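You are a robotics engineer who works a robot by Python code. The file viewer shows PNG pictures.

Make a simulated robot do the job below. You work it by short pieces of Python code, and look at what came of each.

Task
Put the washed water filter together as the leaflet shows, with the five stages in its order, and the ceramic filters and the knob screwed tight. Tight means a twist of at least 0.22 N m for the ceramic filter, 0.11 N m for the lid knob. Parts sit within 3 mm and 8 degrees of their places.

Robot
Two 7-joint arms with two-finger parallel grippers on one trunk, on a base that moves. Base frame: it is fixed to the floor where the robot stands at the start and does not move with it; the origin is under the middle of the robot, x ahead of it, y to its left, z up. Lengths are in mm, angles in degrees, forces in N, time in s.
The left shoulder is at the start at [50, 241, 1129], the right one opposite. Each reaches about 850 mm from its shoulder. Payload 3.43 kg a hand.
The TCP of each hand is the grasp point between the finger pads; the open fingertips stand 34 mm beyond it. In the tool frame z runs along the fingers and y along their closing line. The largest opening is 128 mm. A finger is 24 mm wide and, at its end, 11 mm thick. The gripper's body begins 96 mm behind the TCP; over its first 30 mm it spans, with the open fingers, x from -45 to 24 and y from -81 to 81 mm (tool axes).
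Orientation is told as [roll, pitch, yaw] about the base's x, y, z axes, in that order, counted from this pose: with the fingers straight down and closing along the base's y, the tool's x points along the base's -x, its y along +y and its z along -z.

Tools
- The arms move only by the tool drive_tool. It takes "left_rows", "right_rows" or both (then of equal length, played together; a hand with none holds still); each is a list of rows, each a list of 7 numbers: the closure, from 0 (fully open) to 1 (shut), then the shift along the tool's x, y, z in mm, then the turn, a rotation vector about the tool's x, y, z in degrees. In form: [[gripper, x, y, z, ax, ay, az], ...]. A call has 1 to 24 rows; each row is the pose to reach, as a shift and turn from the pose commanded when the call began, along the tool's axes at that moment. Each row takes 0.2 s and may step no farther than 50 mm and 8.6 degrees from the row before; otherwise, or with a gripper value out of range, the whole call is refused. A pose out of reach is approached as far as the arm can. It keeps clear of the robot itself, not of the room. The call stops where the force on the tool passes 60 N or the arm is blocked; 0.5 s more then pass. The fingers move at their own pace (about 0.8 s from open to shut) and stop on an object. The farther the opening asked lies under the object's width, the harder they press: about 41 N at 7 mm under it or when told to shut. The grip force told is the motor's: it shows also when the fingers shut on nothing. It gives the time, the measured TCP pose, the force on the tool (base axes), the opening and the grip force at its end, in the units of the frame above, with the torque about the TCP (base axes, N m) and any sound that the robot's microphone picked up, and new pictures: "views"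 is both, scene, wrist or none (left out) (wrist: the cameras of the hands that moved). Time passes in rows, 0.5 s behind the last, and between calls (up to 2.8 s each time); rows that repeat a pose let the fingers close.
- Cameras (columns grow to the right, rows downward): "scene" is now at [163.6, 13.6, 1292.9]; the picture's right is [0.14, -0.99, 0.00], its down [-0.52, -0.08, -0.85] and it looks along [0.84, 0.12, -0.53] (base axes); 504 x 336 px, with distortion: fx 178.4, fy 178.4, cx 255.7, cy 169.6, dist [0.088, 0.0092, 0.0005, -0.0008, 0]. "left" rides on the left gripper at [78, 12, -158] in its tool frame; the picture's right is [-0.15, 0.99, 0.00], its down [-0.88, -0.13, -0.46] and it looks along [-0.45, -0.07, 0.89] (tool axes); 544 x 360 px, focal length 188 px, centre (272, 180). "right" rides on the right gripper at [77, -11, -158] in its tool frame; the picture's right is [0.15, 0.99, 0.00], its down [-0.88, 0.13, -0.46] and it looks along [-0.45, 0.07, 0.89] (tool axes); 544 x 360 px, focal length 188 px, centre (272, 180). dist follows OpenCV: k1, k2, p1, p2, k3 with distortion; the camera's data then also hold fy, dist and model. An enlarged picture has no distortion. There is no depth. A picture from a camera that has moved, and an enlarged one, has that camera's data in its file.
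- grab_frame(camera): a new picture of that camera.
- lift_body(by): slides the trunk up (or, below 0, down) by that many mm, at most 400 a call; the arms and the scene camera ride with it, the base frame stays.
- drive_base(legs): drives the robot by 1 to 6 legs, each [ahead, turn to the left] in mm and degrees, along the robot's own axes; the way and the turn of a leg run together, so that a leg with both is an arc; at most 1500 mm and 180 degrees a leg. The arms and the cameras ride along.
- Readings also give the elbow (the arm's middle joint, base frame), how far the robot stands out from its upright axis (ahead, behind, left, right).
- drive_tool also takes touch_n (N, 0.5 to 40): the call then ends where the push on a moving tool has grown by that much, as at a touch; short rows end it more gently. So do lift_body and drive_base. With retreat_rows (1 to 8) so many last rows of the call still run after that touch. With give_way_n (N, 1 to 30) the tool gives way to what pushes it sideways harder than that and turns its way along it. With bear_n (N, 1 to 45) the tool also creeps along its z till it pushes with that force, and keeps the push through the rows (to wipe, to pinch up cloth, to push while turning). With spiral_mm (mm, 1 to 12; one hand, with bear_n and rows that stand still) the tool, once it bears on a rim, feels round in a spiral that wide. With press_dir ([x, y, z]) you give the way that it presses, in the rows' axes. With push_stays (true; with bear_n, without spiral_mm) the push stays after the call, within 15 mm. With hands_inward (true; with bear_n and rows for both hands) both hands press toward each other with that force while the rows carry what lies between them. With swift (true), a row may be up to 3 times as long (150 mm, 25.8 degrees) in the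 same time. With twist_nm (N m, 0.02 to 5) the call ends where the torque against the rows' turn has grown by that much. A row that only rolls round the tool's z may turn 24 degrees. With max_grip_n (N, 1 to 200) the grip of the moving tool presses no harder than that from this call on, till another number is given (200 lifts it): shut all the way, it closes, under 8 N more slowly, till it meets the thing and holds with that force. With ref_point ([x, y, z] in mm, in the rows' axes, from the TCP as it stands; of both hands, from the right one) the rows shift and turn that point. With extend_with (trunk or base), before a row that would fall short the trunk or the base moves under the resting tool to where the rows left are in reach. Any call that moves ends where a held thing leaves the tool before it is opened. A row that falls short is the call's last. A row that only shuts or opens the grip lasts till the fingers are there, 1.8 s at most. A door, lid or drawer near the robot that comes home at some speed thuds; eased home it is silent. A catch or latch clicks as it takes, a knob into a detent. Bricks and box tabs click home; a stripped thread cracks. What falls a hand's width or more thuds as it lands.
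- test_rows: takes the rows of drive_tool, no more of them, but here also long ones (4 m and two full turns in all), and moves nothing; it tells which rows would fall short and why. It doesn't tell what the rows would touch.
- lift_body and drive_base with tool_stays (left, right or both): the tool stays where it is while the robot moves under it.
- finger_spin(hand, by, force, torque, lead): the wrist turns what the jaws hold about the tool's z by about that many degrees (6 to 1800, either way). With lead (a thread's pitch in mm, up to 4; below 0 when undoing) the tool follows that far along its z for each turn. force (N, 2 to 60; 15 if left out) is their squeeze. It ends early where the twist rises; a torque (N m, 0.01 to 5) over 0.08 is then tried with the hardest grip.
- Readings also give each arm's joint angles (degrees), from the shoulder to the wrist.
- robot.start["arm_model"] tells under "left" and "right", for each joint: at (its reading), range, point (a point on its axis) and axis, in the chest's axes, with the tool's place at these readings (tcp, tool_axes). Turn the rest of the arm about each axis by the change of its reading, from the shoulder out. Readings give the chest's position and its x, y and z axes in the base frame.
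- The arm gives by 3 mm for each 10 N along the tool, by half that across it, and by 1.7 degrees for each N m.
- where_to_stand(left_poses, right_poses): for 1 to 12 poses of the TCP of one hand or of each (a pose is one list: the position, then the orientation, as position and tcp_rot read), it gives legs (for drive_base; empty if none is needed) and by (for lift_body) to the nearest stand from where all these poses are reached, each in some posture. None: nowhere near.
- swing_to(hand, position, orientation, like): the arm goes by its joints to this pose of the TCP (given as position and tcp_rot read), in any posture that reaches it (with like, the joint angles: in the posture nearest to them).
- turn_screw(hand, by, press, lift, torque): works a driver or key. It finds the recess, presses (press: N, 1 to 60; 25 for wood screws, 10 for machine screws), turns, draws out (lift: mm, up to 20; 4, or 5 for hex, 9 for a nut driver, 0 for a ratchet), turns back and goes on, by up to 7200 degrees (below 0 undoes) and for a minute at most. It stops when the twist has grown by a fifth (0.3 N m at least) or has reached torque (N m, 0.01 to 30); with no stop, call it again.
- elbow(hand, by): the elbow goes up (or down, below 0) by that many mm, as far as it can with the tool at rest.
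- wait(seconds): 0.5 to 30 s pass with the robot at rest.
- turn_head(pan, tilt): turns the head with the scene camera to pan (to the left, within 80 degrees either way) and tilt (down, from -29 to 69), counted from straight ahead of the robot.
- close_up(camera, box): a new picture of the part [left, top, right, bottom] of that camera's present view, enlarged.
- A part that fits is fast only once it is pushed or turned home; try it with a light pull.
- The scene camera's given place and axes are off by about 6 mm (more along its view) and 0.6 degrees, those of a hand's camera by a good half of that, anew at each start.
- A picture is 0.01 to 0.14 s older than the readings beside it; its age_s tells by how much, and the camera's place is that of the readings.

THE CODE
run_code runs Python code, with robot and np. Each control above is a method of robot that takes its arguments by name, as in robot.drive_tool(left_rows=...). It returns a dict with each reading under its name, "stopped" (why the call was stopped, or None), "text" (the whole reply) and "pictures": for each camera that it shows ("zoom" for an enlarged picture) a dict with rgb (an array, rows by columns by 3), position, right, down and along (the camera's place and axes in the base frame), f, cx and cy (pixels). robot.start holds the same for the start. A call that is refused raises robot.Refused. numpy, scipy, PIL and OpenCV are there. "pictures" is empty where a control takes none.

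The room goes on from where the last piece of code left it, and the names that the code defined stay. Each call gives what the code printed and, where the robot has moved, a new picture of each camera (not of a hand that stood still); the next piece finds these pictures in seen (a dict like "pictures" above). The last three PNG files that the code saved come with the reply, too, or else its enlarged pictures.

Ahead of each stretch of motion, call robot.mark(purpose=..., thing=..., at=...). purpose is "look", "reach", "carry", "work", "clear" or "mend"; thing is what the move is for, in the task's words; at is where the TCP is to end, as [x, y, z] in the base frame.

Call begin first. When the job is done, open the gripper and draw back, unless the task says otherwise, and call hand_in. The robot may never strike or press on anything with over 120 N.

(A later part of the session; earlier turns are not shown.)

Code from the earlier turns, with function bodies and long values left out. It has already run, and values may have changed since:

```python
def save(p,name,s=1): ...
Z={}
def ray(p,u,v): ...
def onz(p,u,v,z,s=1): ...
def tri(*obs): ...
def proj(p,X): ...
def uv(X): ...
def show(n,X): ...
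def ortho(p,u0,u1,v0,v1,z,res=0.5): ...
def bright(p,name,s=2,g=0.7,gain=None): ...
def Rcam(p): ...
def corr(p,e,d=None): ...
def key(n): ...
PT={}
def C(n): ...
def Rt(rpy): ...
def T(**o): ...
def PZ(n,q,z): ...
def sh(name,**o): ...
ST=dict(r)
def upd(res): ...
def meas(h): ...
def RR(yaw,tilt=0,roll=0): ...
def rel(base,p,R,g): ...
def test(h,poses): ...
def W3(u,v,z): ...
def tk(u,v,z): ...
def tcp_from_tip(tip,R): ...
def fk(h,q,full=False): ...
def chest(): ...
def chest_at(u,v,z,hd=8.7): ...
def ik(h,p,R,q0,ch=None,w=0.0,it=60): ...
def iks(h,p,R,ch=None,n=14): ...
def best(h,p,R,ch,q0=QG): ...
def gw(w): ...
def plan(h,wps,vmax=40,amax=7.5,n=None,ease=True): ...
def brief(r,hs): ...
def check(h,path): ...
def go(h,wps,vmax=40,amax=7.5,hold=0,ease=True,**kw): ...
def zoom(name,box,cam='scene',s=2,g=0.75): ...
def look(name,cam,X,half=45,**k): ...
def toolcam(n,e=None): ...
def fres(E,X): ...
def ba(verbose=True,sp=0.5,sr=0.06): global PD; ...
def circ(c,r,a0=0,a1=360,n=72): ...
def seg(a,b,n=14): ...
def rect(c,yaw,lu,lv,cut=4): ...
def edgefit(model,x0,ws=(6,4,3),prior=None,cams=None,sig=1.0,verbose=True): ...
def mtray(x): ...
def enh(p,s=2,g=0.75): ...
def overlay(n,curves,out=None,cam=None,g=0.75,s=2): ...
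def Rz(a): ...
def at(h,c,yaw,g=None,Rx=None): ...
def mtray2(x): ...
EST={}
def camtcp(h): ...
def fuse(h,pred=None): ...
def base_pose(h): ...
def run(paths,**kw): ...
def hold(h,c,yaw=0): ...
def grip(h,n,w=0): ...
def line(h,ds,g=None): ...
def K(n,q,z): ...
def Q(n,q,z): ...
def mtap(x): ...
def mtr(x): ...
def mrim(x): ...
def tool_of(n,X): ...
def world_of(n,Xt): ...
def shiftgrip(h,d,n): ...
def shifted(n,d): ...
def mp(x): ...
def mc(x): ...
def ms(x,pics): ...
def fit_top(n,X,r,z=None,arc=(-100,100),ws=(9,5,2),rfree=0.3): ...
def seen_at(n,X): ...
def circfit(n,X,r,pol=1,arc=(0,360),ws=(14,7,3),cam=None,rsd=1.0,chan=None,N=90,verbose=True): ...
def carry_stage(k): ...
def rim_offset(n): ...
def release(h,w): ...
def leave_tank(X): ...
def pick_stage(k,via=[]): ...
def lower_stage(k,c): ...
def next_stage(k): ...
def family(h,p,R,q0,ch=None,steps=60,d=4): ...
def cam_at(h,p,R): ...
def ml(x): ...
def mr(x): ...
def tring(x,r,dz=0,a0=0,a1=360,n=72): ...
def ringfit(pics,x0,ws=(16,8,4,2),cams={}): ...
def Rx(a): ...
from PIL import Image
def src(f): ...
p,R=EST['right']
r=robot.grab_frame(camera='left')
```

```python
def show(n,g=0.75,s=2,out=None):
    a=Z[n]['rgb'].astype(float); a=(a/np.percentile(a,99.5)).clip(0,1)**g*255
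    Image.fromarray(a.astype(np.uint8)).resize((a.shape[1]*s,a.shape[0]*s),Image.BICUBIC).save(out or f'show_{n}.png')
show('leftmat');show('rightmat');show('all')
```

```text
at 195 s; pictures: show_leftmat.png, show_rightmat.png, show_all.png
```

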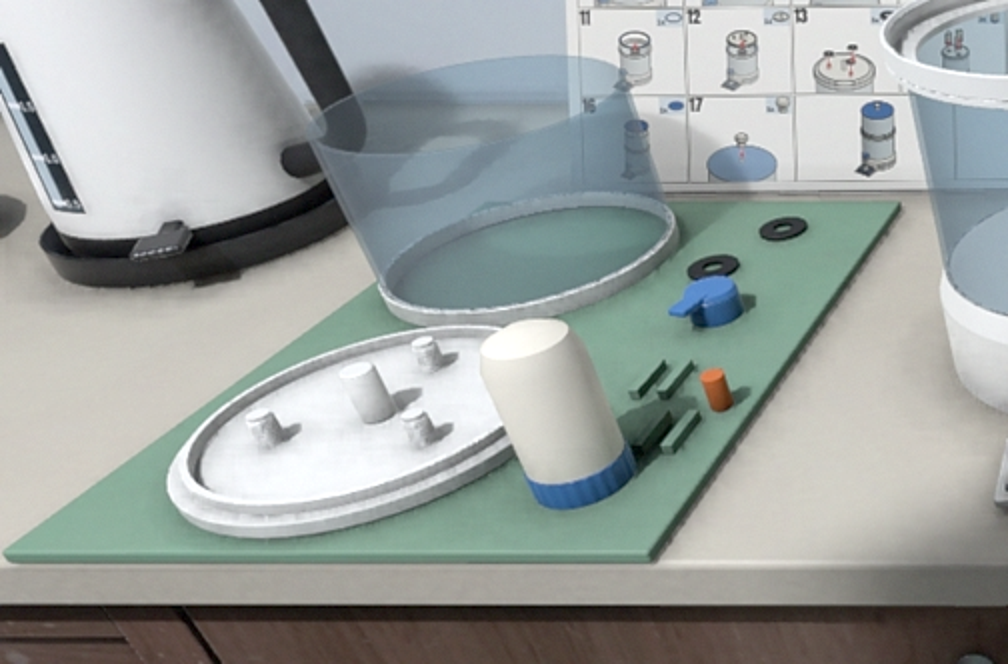

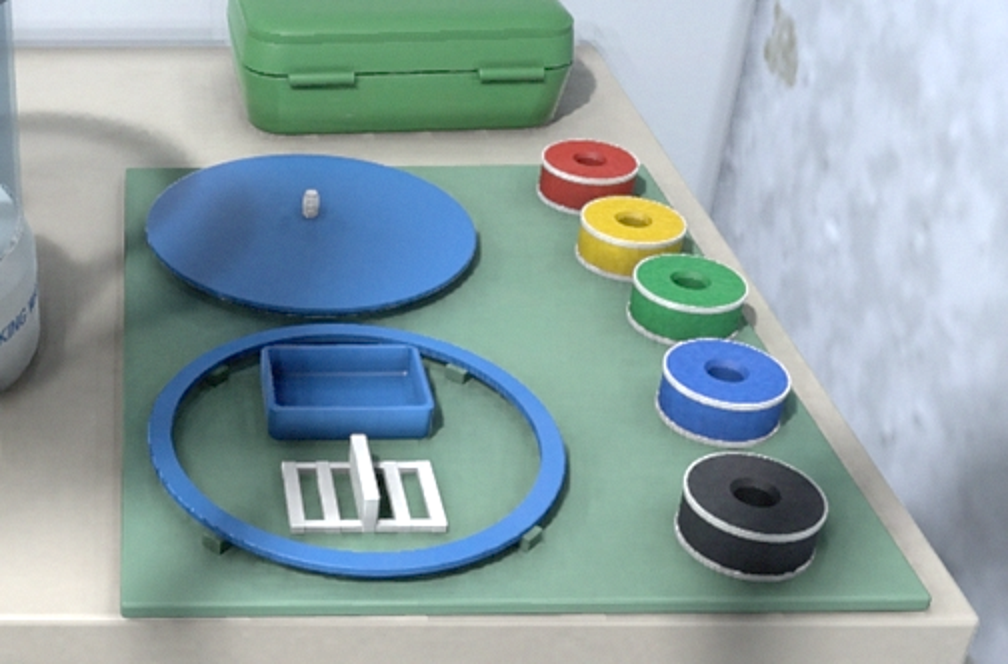

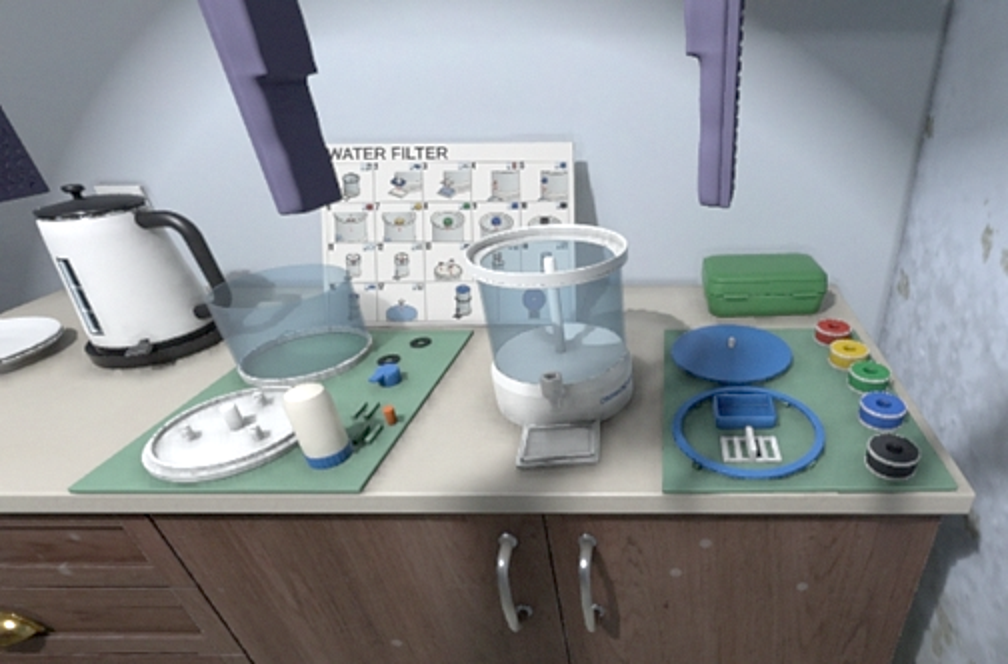

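```python
def montage(ns,out,cols=3,g=0.7):
    ims=[]
    for n in ns:
        a=Z[n]['rgb'].astype(float); a=(a/np.percentile(a,99.5)).clip(0,1)**g*255
        im=Image.fromarray(a.astype(np.uint8)).resize((504,336))
        from PIL import ImageDraw
        ImageDraw.Draw(im).text((3,3),n,fill=(255,255,0)); ims.append(im)
    rows=(len(ims)+cols-1)//cols
    M=Image.new('RGB',(504*cols,336*rows))
    for i,im in enumerate(ims): M.paste(im,((i%cols)*504,(i//cols)*336))
    M.save(out)
montage(['n1','n2','n3','n4','n5','n6','p1','p2','p3'],'M1.png')
montage(['p4','p5','p6','p7','p8','p9','p10','p11','p12'],'M2.png')
montage(['p13','p14','p15','p16','q1','q2','q3','q4','q5'],'M3.png')
```

```text
at 195 s; pictures: M1.png, M2.png, M3.png
```

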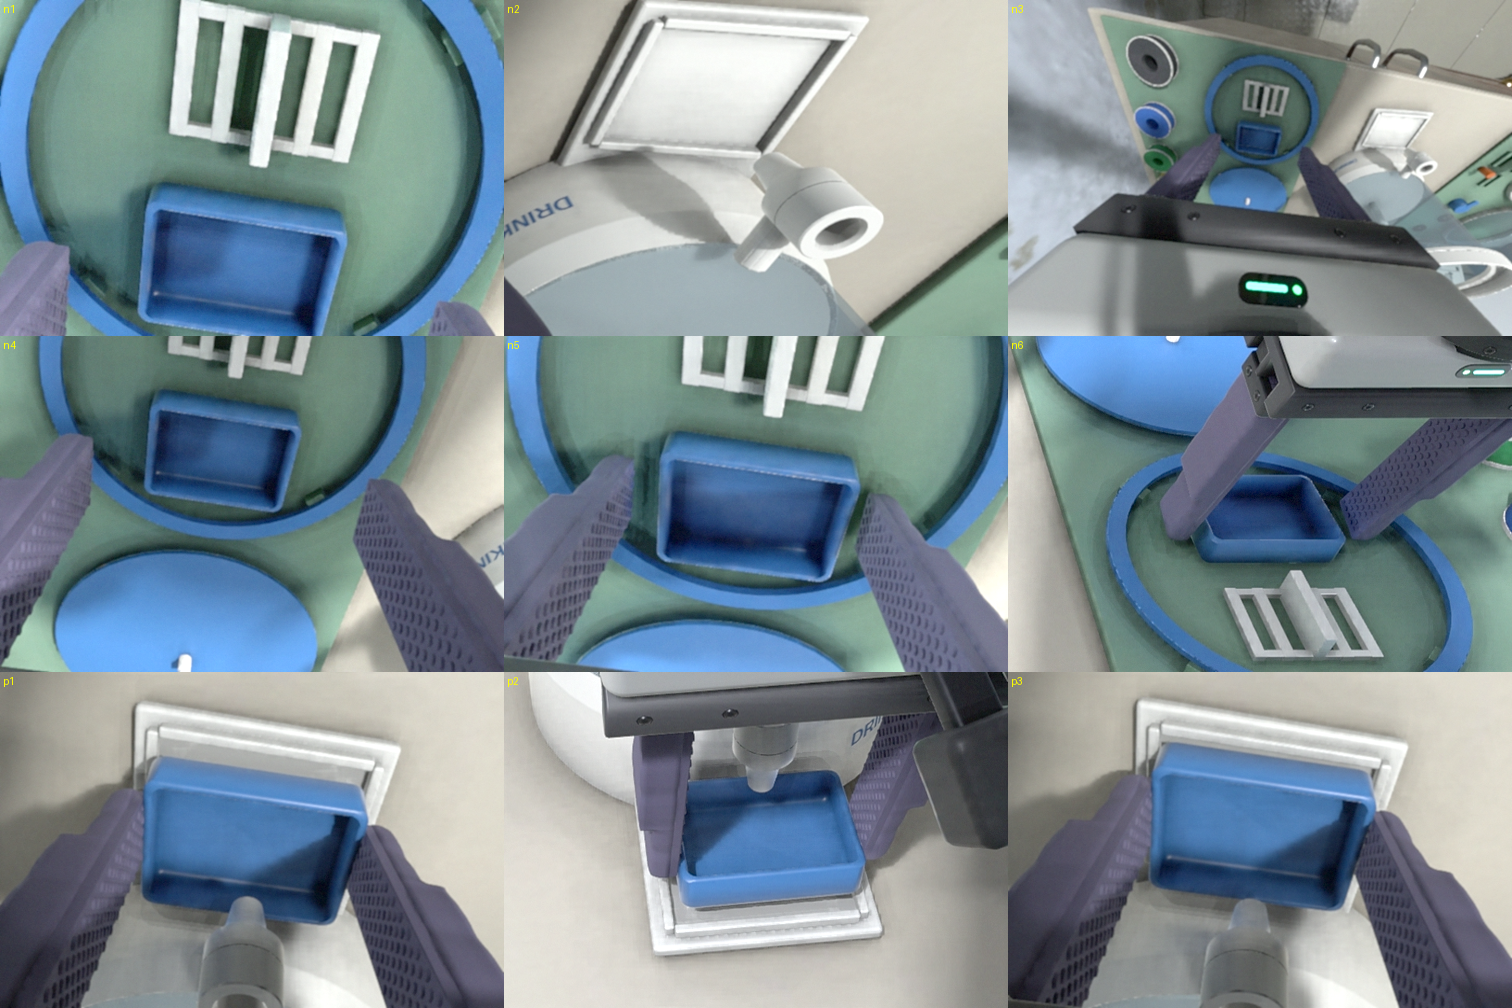

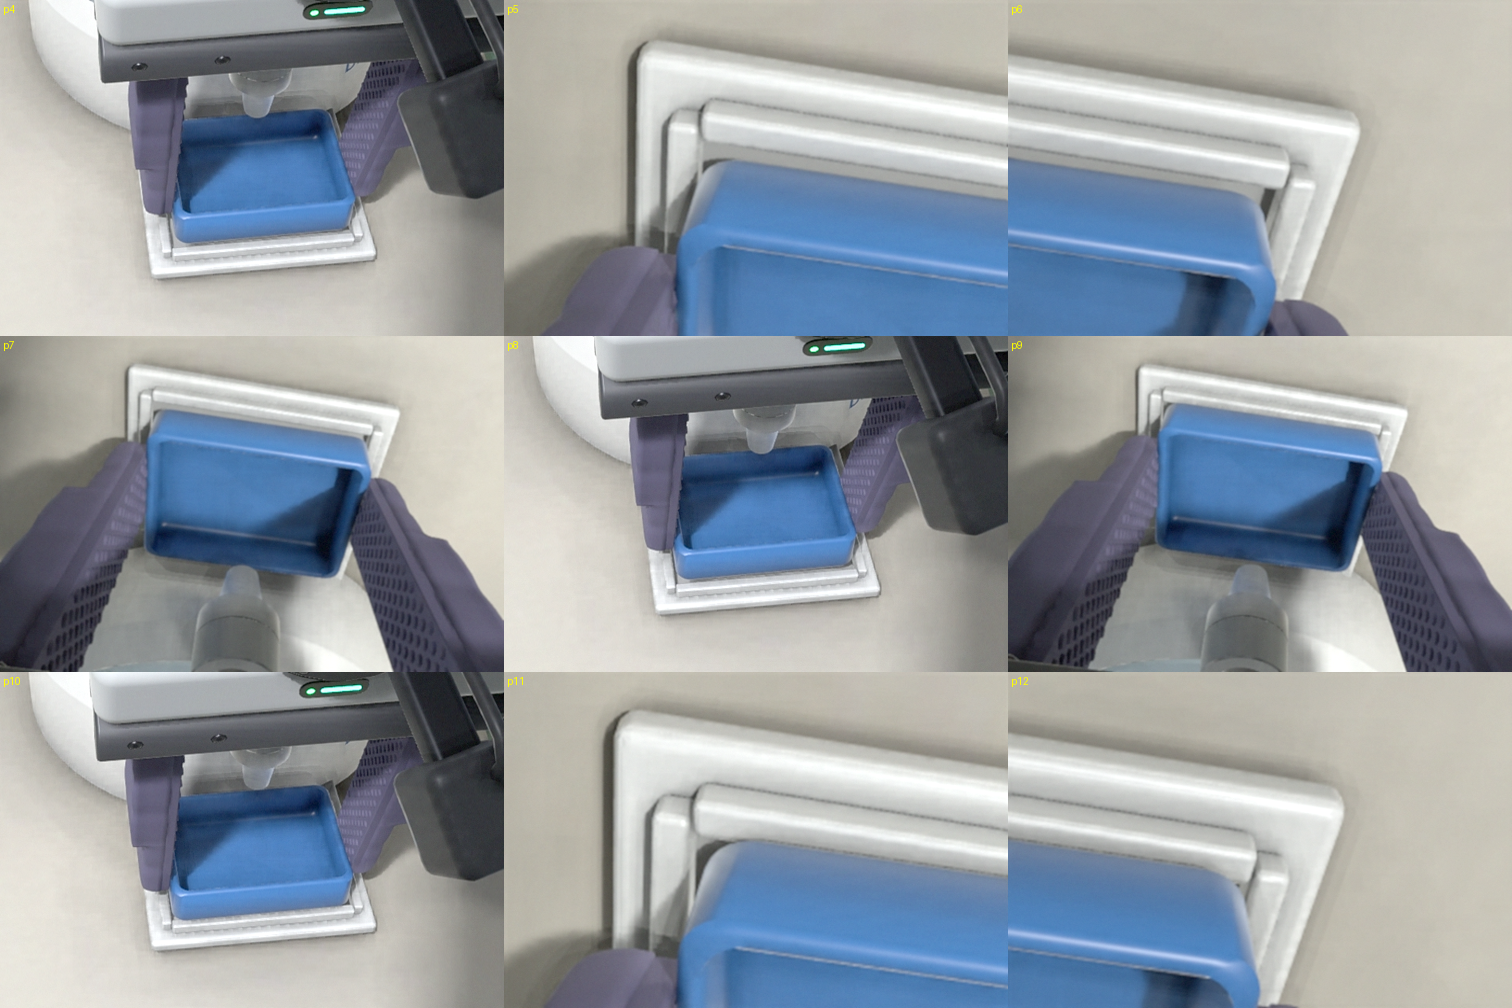

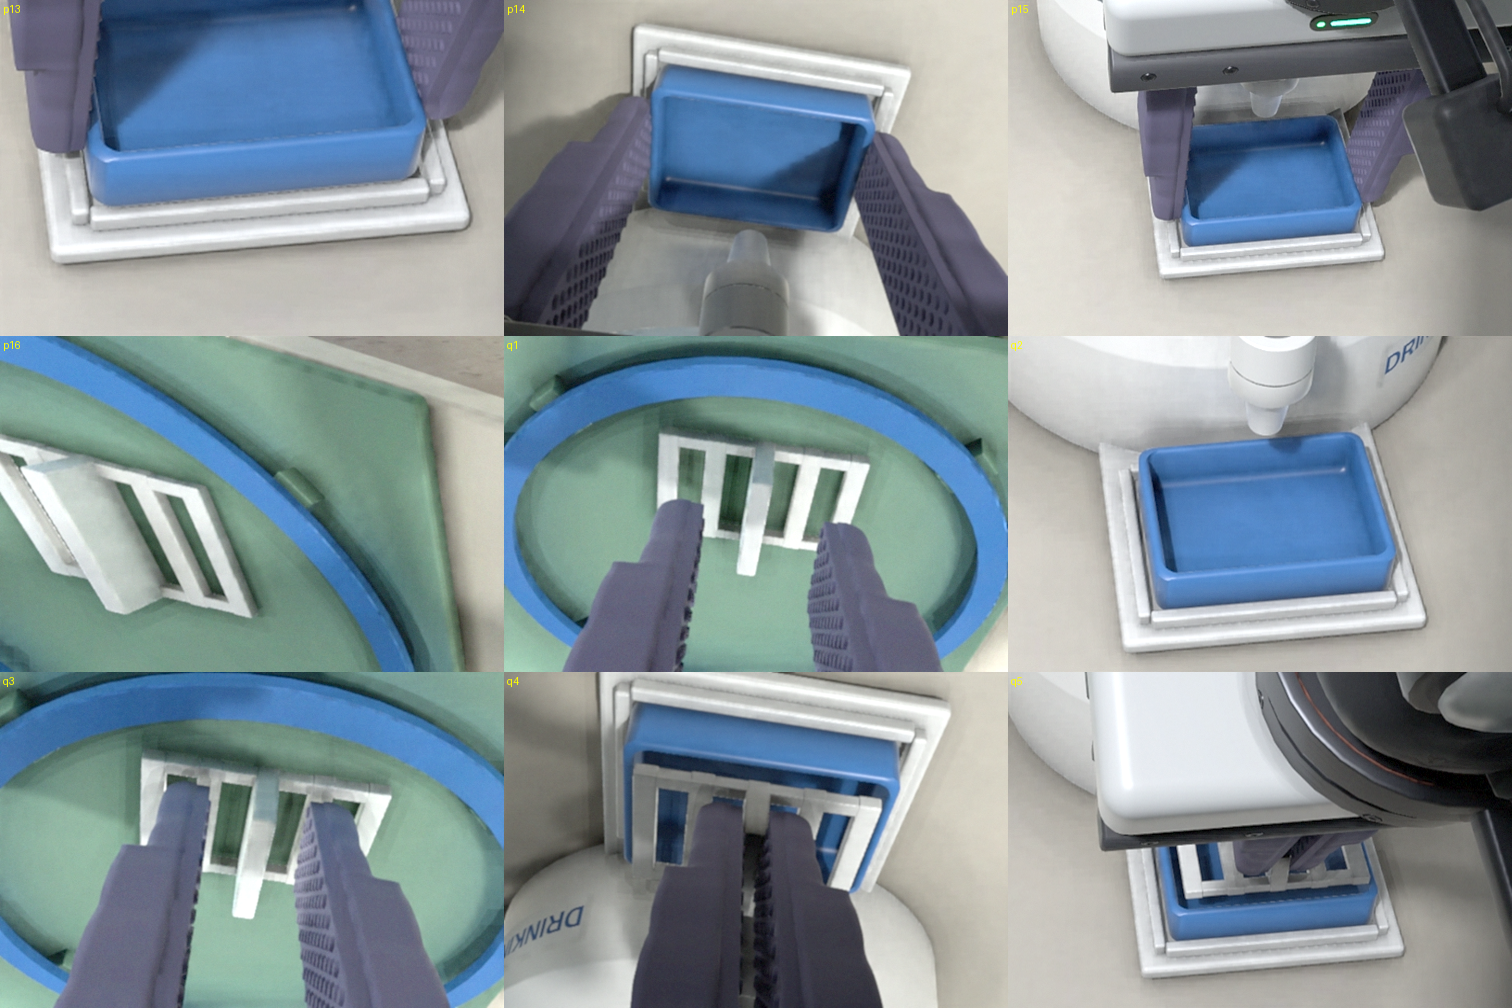

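```python
montage(['hl','hr','hr2','a1','a2','a3','b1','b2','b3'],'M1.png')
montage(['c1','c2','d1','d2','d3','e1','e2','e3','f1'],'M2.png')
montage(['f2','f3','g1','g2','h1','h2','h3','i1','i2'],'M3.png')
```

```text
at 195 s; pictures: M1.png, M2.png, M3.png
```

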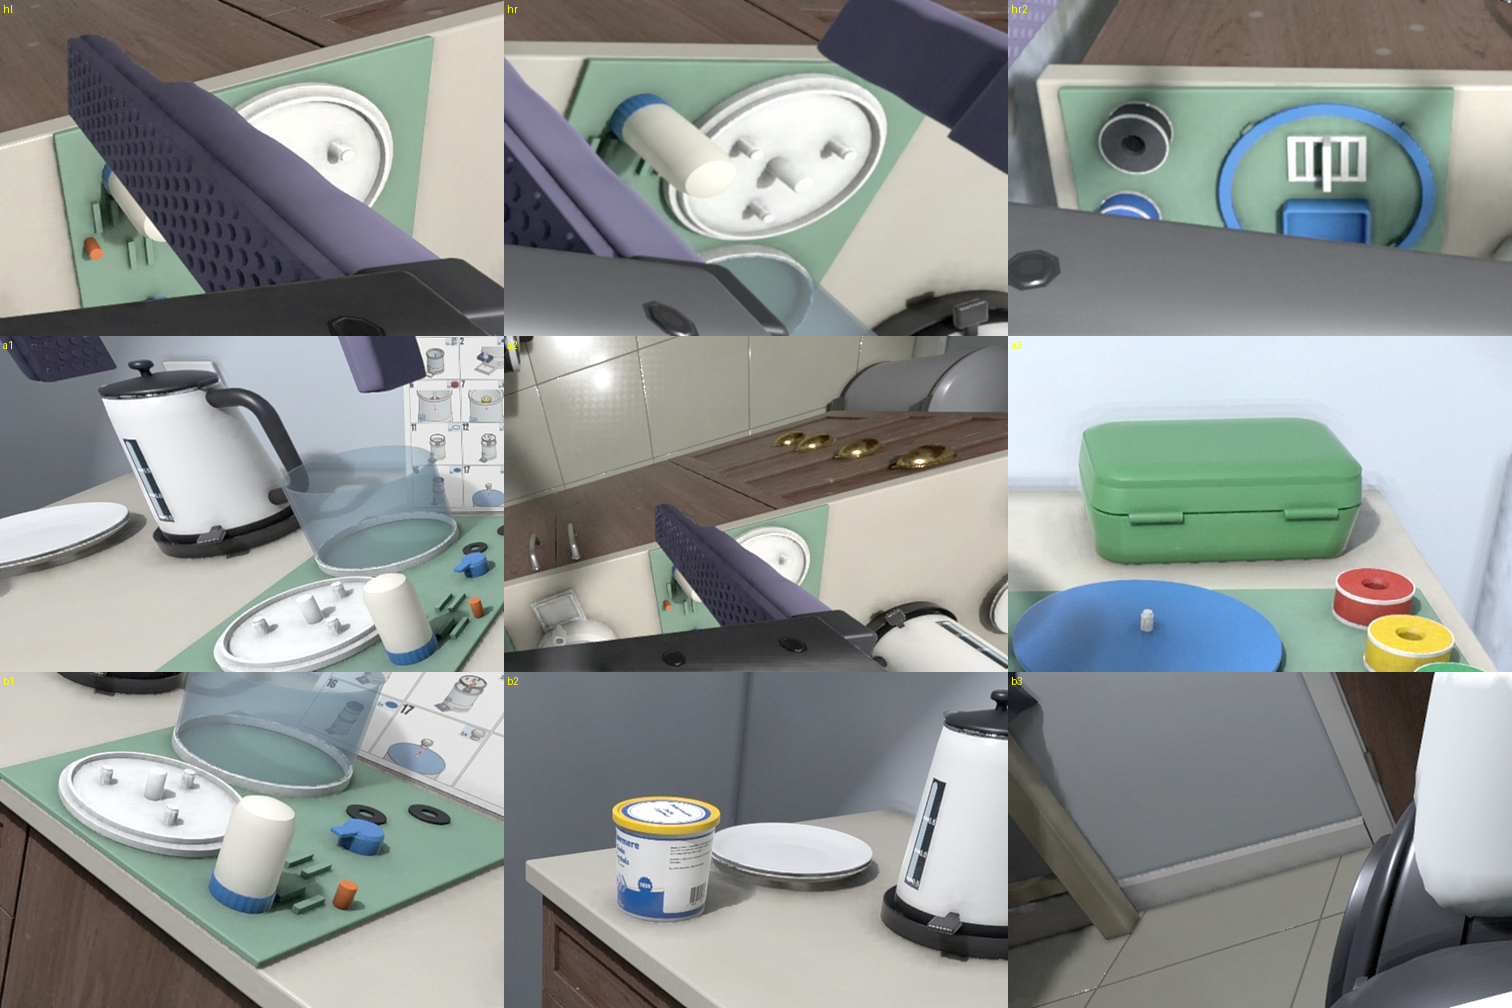

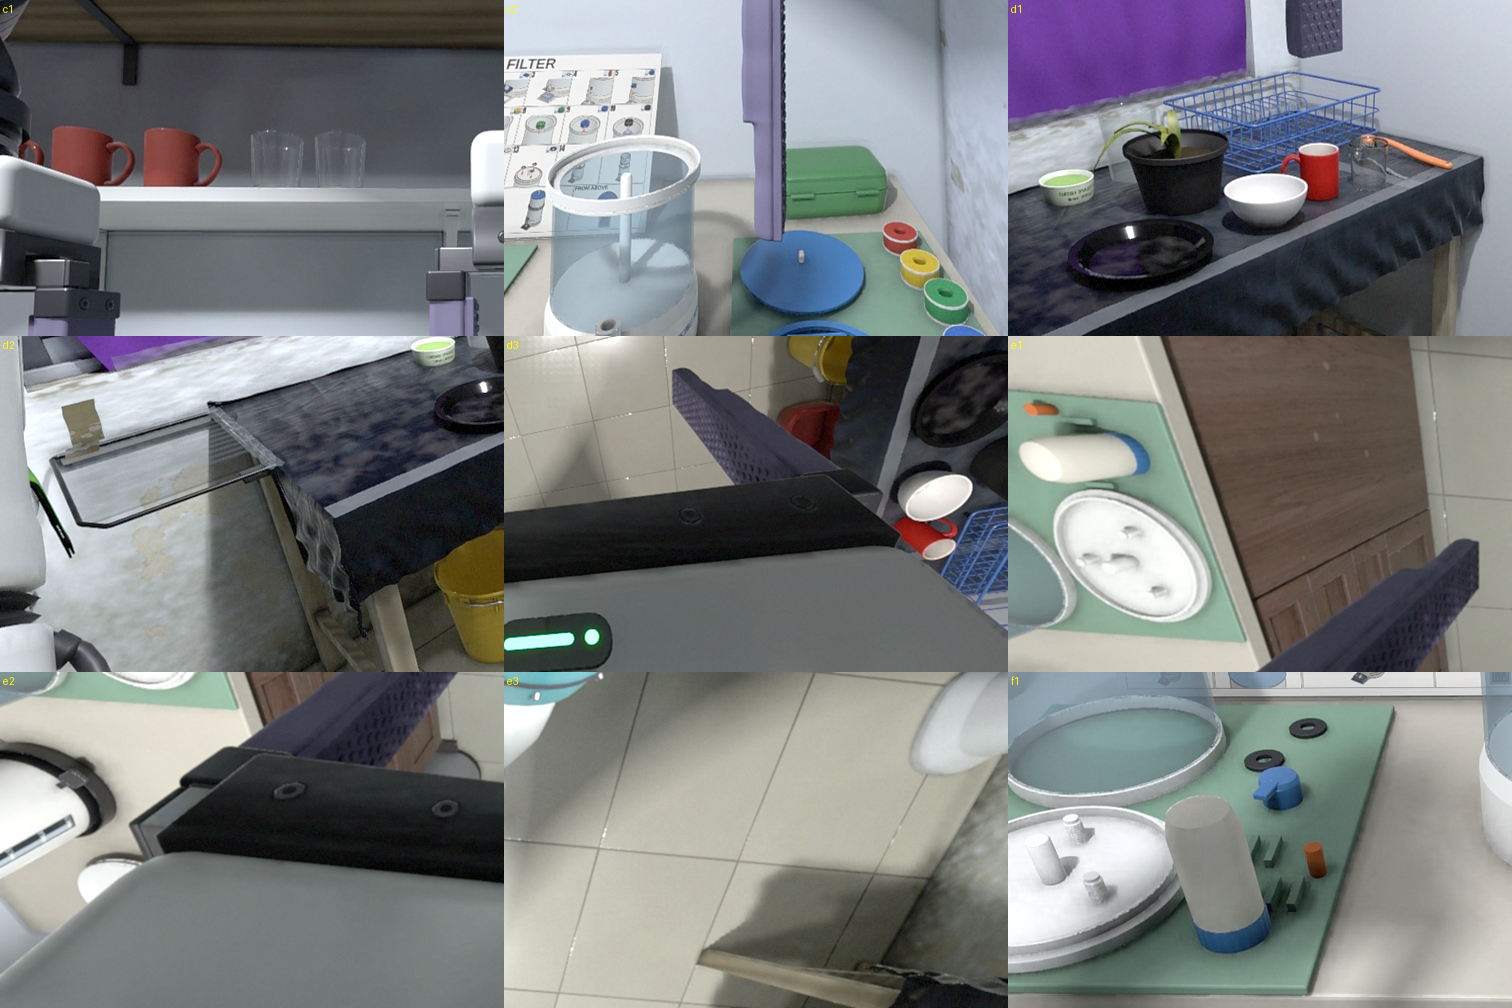

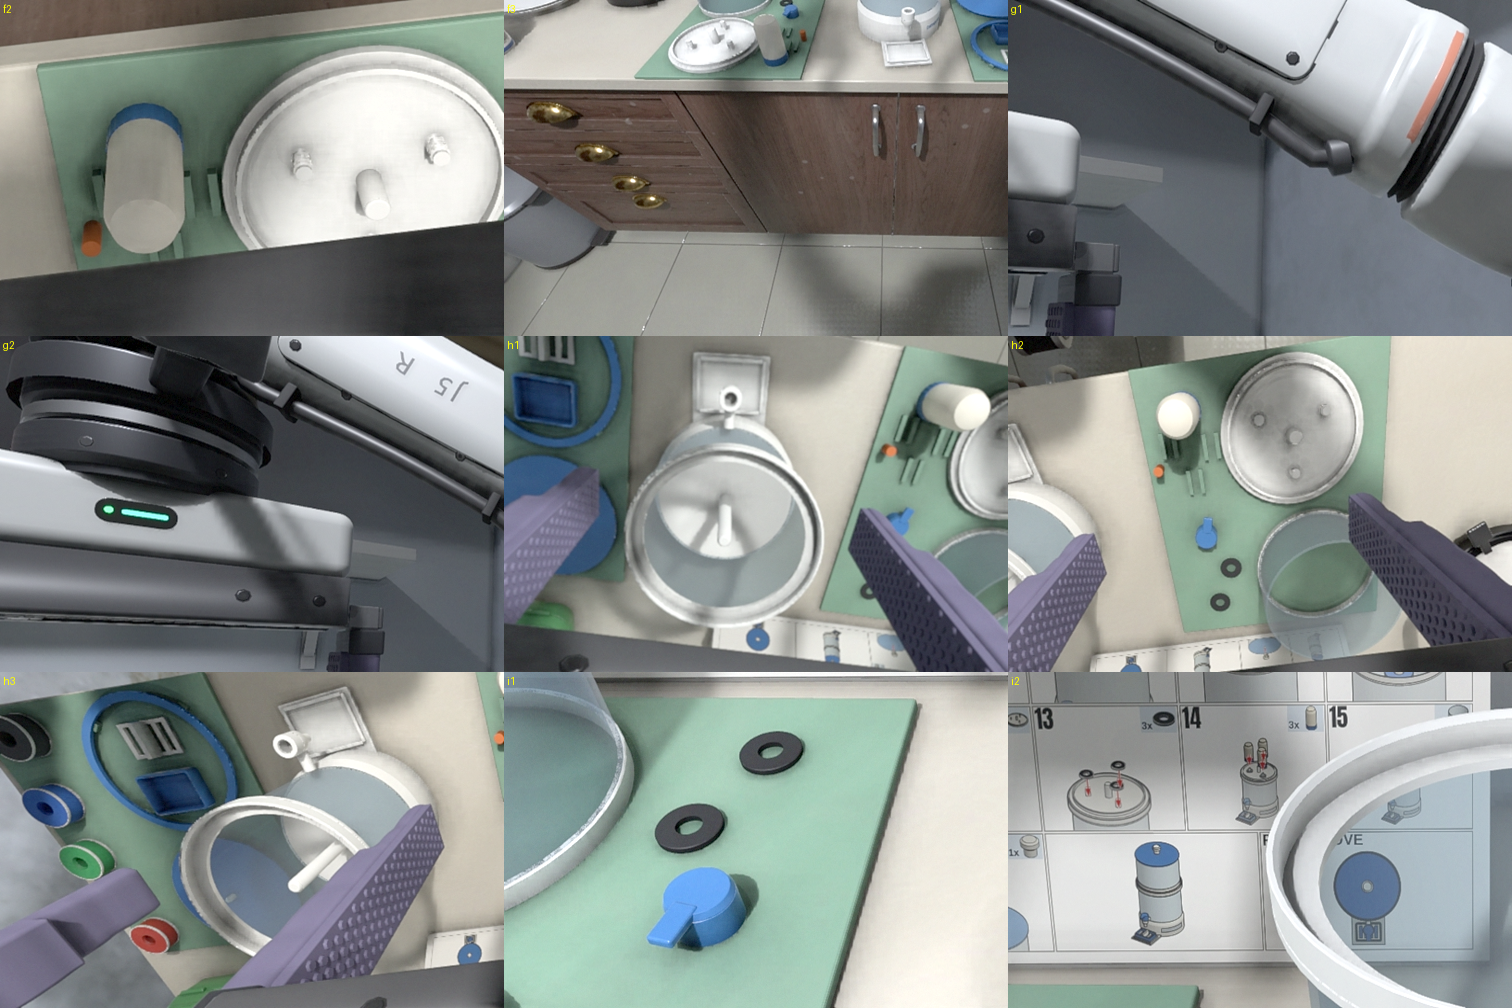

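```python
Pp=np.array([612.7,597.5,925])
look('A1','scene',Pp,half=105); look('A2','left',Pp,half=105)
print(ST.keys() if isinstance(ST,dict) else type(ST))
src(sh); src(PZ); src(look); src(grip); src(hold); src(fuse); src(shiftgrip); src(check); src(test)
```

```text
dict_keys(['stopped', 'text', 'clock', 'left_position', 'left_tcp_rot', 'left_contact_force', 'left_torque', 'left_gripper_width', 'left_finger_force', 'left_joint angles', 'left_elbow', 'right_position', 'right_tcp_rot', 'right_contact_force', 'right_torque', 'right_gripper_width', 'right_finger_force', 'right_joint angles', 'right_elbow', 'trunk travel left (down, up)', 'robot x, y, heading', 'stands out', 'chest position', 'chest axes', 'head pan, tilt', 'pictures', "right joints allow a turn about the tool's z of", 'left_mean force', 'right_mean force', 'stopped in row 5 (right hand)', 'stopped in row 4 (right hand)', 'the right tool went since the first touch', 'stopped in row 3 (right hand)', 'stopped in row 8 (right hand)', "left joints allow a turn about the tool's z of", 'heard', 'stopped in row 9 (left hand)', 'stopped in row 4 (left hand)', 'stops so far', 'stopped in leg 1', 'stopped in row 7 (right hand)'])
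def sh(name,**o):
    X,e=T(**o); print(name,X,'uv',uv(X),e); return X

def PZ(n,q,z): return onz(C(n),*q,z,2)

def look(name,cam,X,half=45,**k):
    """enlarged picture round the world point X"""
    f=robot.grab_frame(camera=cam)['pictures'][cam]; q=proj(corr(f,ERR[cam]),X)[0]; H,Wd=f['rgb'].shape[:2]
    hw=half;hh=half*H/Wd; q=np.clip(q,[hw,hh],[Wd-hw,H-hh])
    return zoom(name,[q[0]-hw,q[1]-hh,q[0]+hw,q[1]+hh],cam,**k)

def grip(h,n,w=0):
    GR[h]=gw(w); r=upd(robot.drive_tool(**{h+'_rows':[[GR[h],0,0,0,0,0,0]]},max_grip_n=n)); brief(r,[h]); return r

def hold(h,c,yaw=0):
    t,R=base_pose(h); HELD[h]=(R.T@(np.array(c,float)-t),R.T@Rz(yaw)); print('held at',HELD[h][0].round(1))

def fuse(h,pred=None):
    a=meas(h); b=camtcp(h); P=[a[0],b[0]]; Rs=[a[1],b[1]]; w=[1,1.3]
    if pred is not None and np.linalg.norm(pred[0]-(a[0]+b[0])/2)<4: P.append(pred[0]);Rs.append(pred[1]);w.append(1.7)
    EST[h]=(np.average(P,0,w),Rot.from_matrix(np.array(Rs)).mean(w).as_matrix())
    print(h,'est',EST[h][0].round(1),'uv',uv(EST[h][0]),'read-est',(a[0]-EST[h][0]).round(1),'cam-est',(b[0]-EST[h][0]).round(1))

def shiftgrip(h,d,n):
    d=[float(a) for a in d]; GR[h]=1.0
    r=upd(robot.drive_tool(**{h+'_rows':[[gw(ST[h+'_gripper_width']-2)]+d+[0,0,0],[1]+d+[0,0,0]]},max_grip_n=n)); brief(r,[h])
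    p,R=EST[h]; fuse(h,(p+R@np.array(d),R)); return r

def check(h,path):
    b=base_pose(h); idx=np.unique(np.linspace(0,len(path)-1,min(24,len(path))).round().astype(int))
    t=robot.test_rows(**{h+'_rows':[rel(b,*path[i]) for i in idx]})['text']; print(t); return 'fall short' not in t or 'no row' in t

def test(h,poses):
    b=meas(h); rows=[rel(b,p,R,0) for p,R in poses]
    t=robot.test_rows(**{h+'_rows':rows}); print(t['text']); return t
at 195 s; pictures: A1.png, A2.png
```

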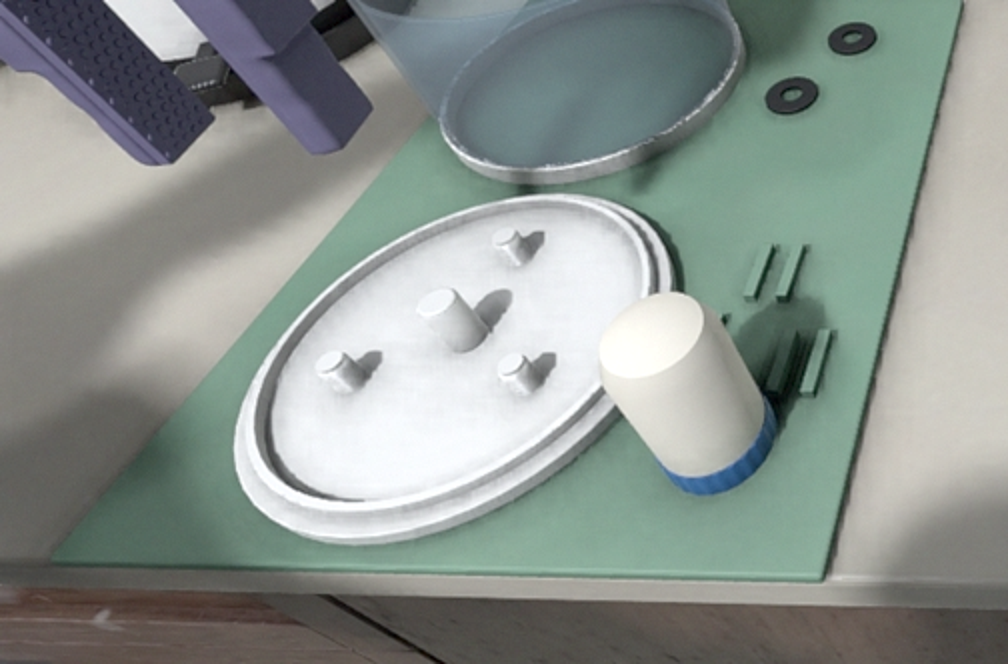

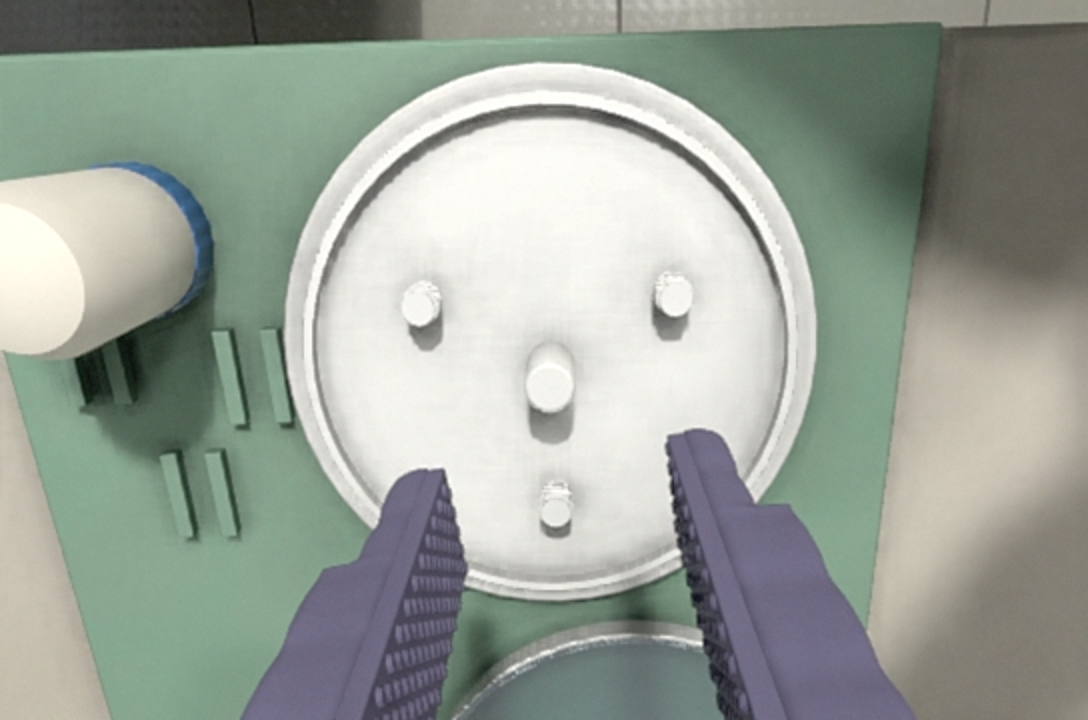

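```python
post=sh('post',A1=(437,302),A2=(549,389))
s0=sh('stud back',A1=(505,237),A2=(556,512))
s1=sh('stud left',A1=(331,361),A2=(675,298))
s2=sh('stud right',A1=(512,362),A2=(419,308))
S=np.array([s0,s1,s2]); c=S.mean(0); print(c,[ (round(np.hypot(*(s-c)[:2]),1), round(np.degrees(np.arctan2(*(s-c)[1::-1])),1)) for s in S])
def pm(x):
    cx,cy,r0,z0,r1,r2,z1=x
    return [('A1',circ([cx,cy,z0],r0,-100,140)),('A2',circ([cx,cy,z0],r0,60,300)),('A1',circ([cx,cy,z1],r1,150,290)),('A2',circ([cx,cy,z1],r2,110,250)),('A1',circ([cx,cy,z1],r2,130,230))]
x=edgefit(pm,[c[0],c[1],88.4,916,82,79,922],ws=(5,3,2))
for n in ['A1','A2']: overlay(n,[cv for m,cv in pm(x)],n+'o.png')
```

```text
post [615.4 599.5 945.8] uv [694.6 505.6 945.8] [1.3, 1.3]
stud back [661.2 605.8 933.3] uv [740.8 505.3 933.3] [1.2, 1.2]
stud left [586.8 635.8 933.8] uv [671.5 545.6 933.8] [0.8, 0.8]
stud right [598.1 556.7 933.9] uv [671.4 465.7 933.9] [0.4, 0.4]
[615.37 599.43 933.67] [(np.float64(46.3), np.float64(7.9)), (np.float64(46.2), np.float64(128.2)), (np.float64(46.1), np.float64(-112.0))]
fit [615.55 599.25  88.66 917.88  77.87  77.99 916.29] med res 0.36
at 195 s; pictures: A1o.png, A2o.png
```

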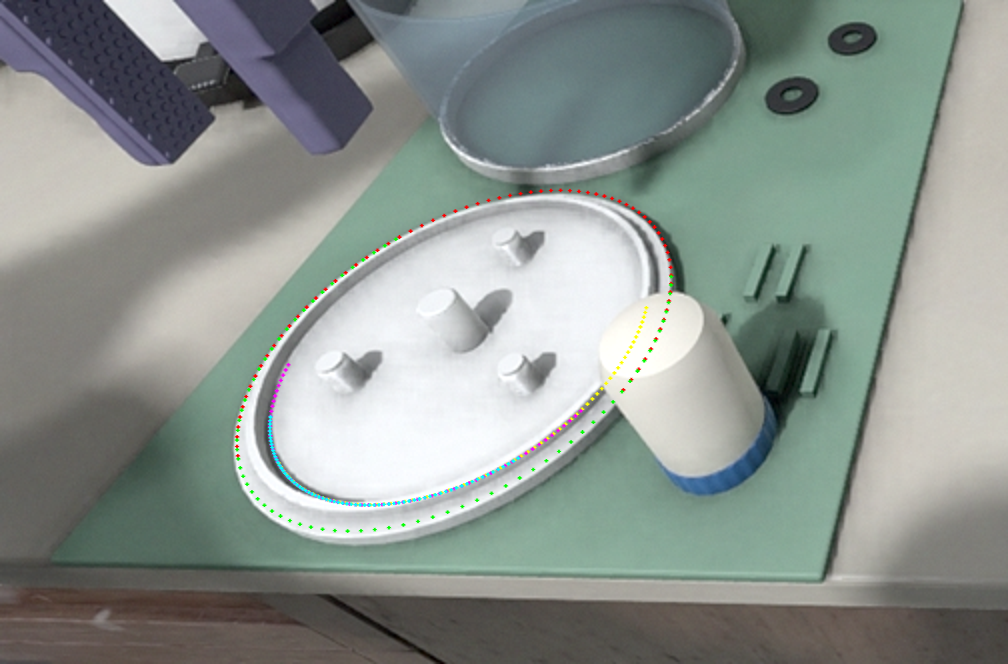

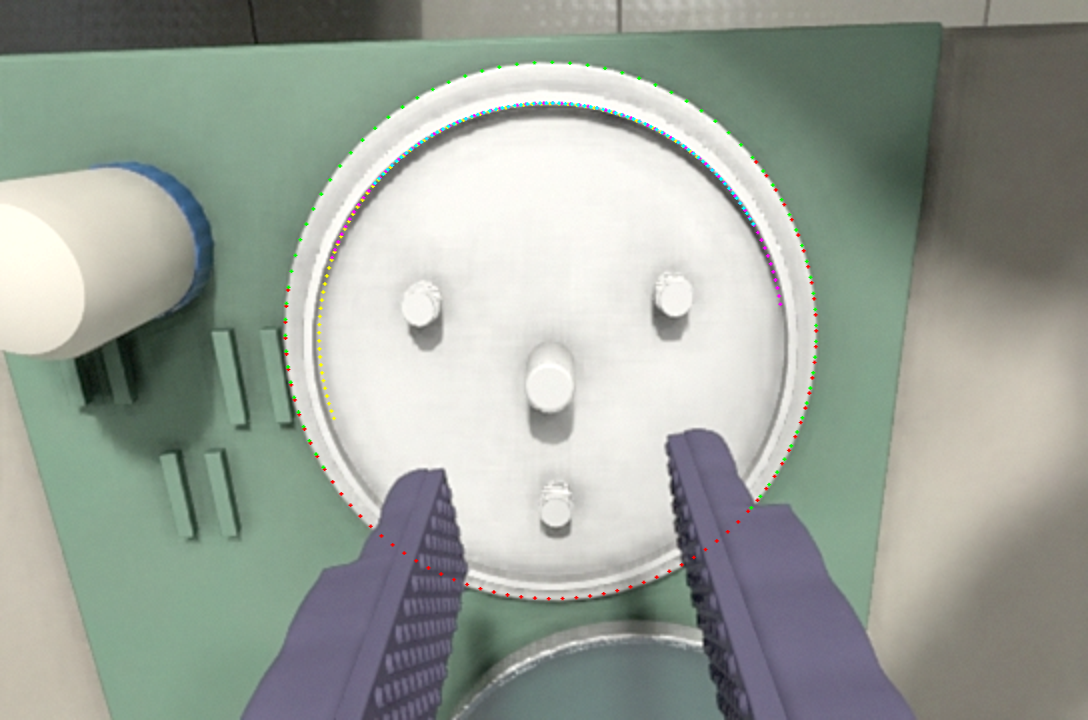

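```python
PT['post']=np.array([615.4,599.4,945.8])
pR,RRt=EST['right']
print(RR(8,0,0).round(2), Rt([0,0,8]).round(2))
RL=Rt([0,0,8.0])
parkR=W3(770,-110,1190)
wr=[(pR+[0,0,28],RRt,gw(20)),(parkR,Rt([0,0,5]),gw(40))]
wl=[(np.array([615.4,599.4,990.]),RL,gw(36))]
pl=plan('left',wl,vmax=25); pr=plan('right',wr,vmax=30,n=len(pl))
n=max(len(pl),len(pr)); pl=plan('left',wl,vmax=25,n=n); pr=plan('right',wr,vmax=30,n=n); print(len(pl),len(pr))
check('left',pl); check('right',pr)
robot.mark(purpose='reach',thing='plate with the three studs',at=[615.4,599.4,954.5])
r=run({'left':pl,'right':pr})
look('A3','left',[615.4,599.4,930],half=110)
```

```text
[[-0.99 -0.14  0.  ]
 [-0.14  0.99  0.  ]
 [ 0.    0.   -1.  ]] [[-0.99 -0.14  0.  ]
 [-0.14  0.99  0.  ]
 [ 0.    0.   -1.  ]]
8 8
every row is in reach
every row is in reach
left pos [614.5, 598.9, 989.3] uv [693.6 505.1 989.3] rot [-0.4, 0.1, 8.1] F [-0.1, -0.1, 0.1] T [-0.01, 0.03, -0.01] w 35.8 gf 0.0 q [ 111.   66.  -95.  116.  -76.   98. -131.]
right pos [777.4, -0.2, 1190.3] uv [ 769.4 -111.1 1190.3] rot [0.1, 0.1, 5.5] F [0.2, 0.4, -0.1] T [0.01, 0.01, -0.02] w 39.2 gf 0.1 q [ 139.   44. -112.   75.  -60.  112. -146.]
t 197.4 stopped: None ["left joints allow a turn about the tool's z of: [40.0, -300.0]", "right joints allow a turn about the tool's z of: [330.0, -20.0]", 'stops so far: 1']
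left est [614.7 599.4 989.9] uv [693.9 505.6 989.9] read-est [-0.2 -0.5 -0.6] cam-est [-0.8  0.3  0.3]
right est [ 777.8   -0.4 1190. ] uv [ 769.8 -111.3 1190. ] read-est [-0.4  0.2  0.3] cam-est [ 0.3 -1.9 -0.3]
at 197 s; pictures: scene, right, left, A3.png
```

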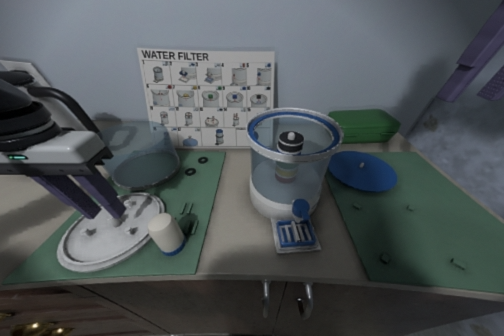

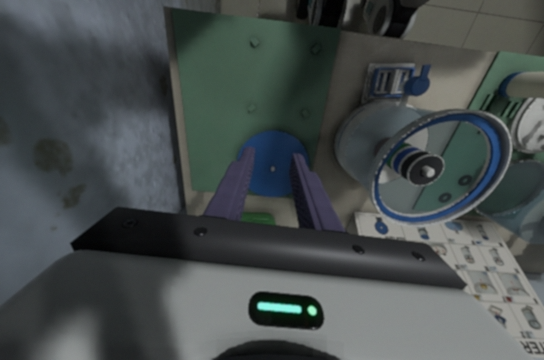

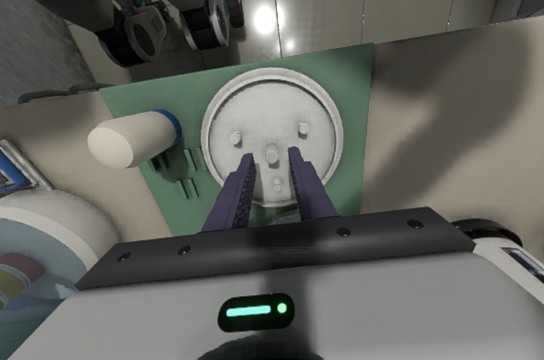

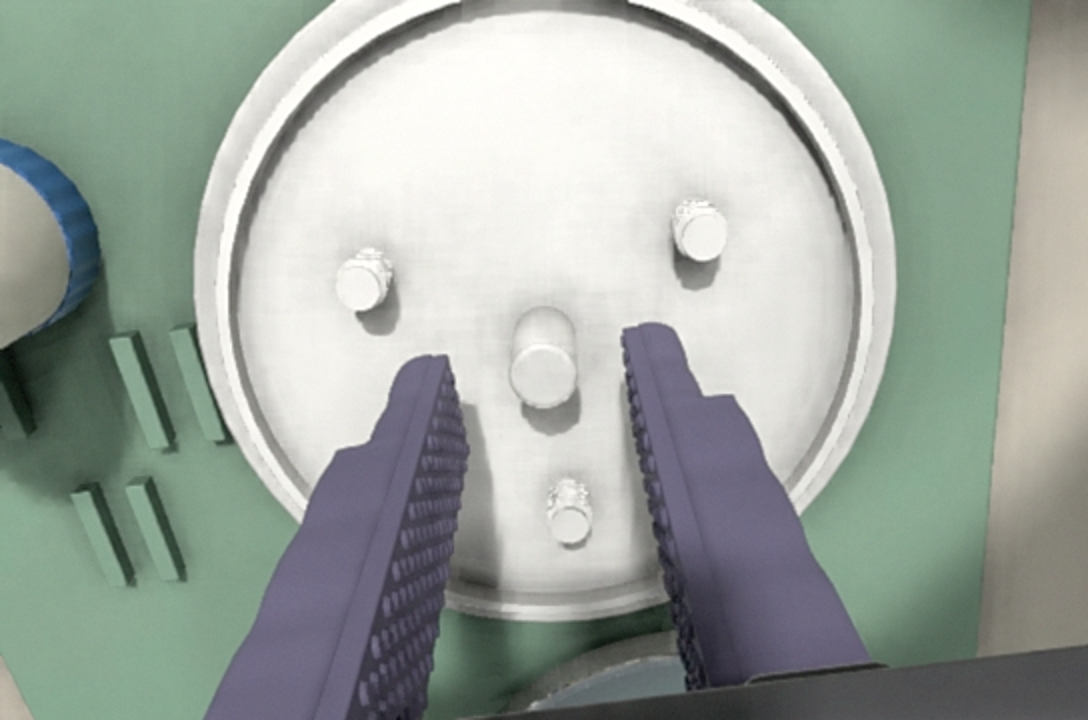

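```python
X=PZ('A3',(543,375),945.8); Xs=seen_at('A3',X); print(X,Xs,tool_of('A3',X))
Xc,rc=circfit('A3',[615.4,599.4,915.5],88.5,pol=-1,arc=(40,320),rsd=1,ws=(6,3)); print(seen_at('A3',Xc))
tgt=np.array([Xs[0],Xs[1],954.5])
r=go('left',[(tgt,RL,gw(30))],vmax=14)
robot.mark(purpose='reach',thing='plate with the three studs',at=tgt.tolist())
r=grip('left',40)
look('A4','left',[615.4,599.4,925],half=125)
```

```text
[613.57 599.36 945.8 ] [614.4  599.14 945.51] [ 0.26 -0.02 44.37]
A3 circle [614.05 599.28  89.52] med 0.02 used 61
[614.89 599.16 915.21]
left pos [614.4, 599.6, 954.4] uv [693.6 505.8 954.4] rot [0.0, 0.2, 8.2] F [0.3, -0.2, 0.3] T [0.0, 0.01, 0.01] w 34.1 gf 0.1 q [ 106.   67.  -97.  118.  -80.   94. -130.]
t 199.0 stopped: None ["left joints allow a turn about the tool's z of: [40.0, -300.0]", 'stops so far: 1']
left est [614.1 599.2 954.5] uv [693.3 505.5 954.5] read-est [ 0.3  0.4 -0.1] cam-est [-0.6 -0.2  0. ]
left pos [614.4, 599.7, 954.4] uv [693.7 505.9 954.4] rot [0.0, 0.2, 8.2] F [0.9, 0.7, 0.4] T [-0.04, 0.0, 0.02] w 15.1 gf 40.6 q [ 106.   67.  -97.  118.  -80.   94. -130.]
t 199.6 stopped: None ["left joints allow a turn about the tool's z of: [40.0, -300.0]", 'stops so far: 1']
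at 200 s; pictures: scene, left, A4.png
```

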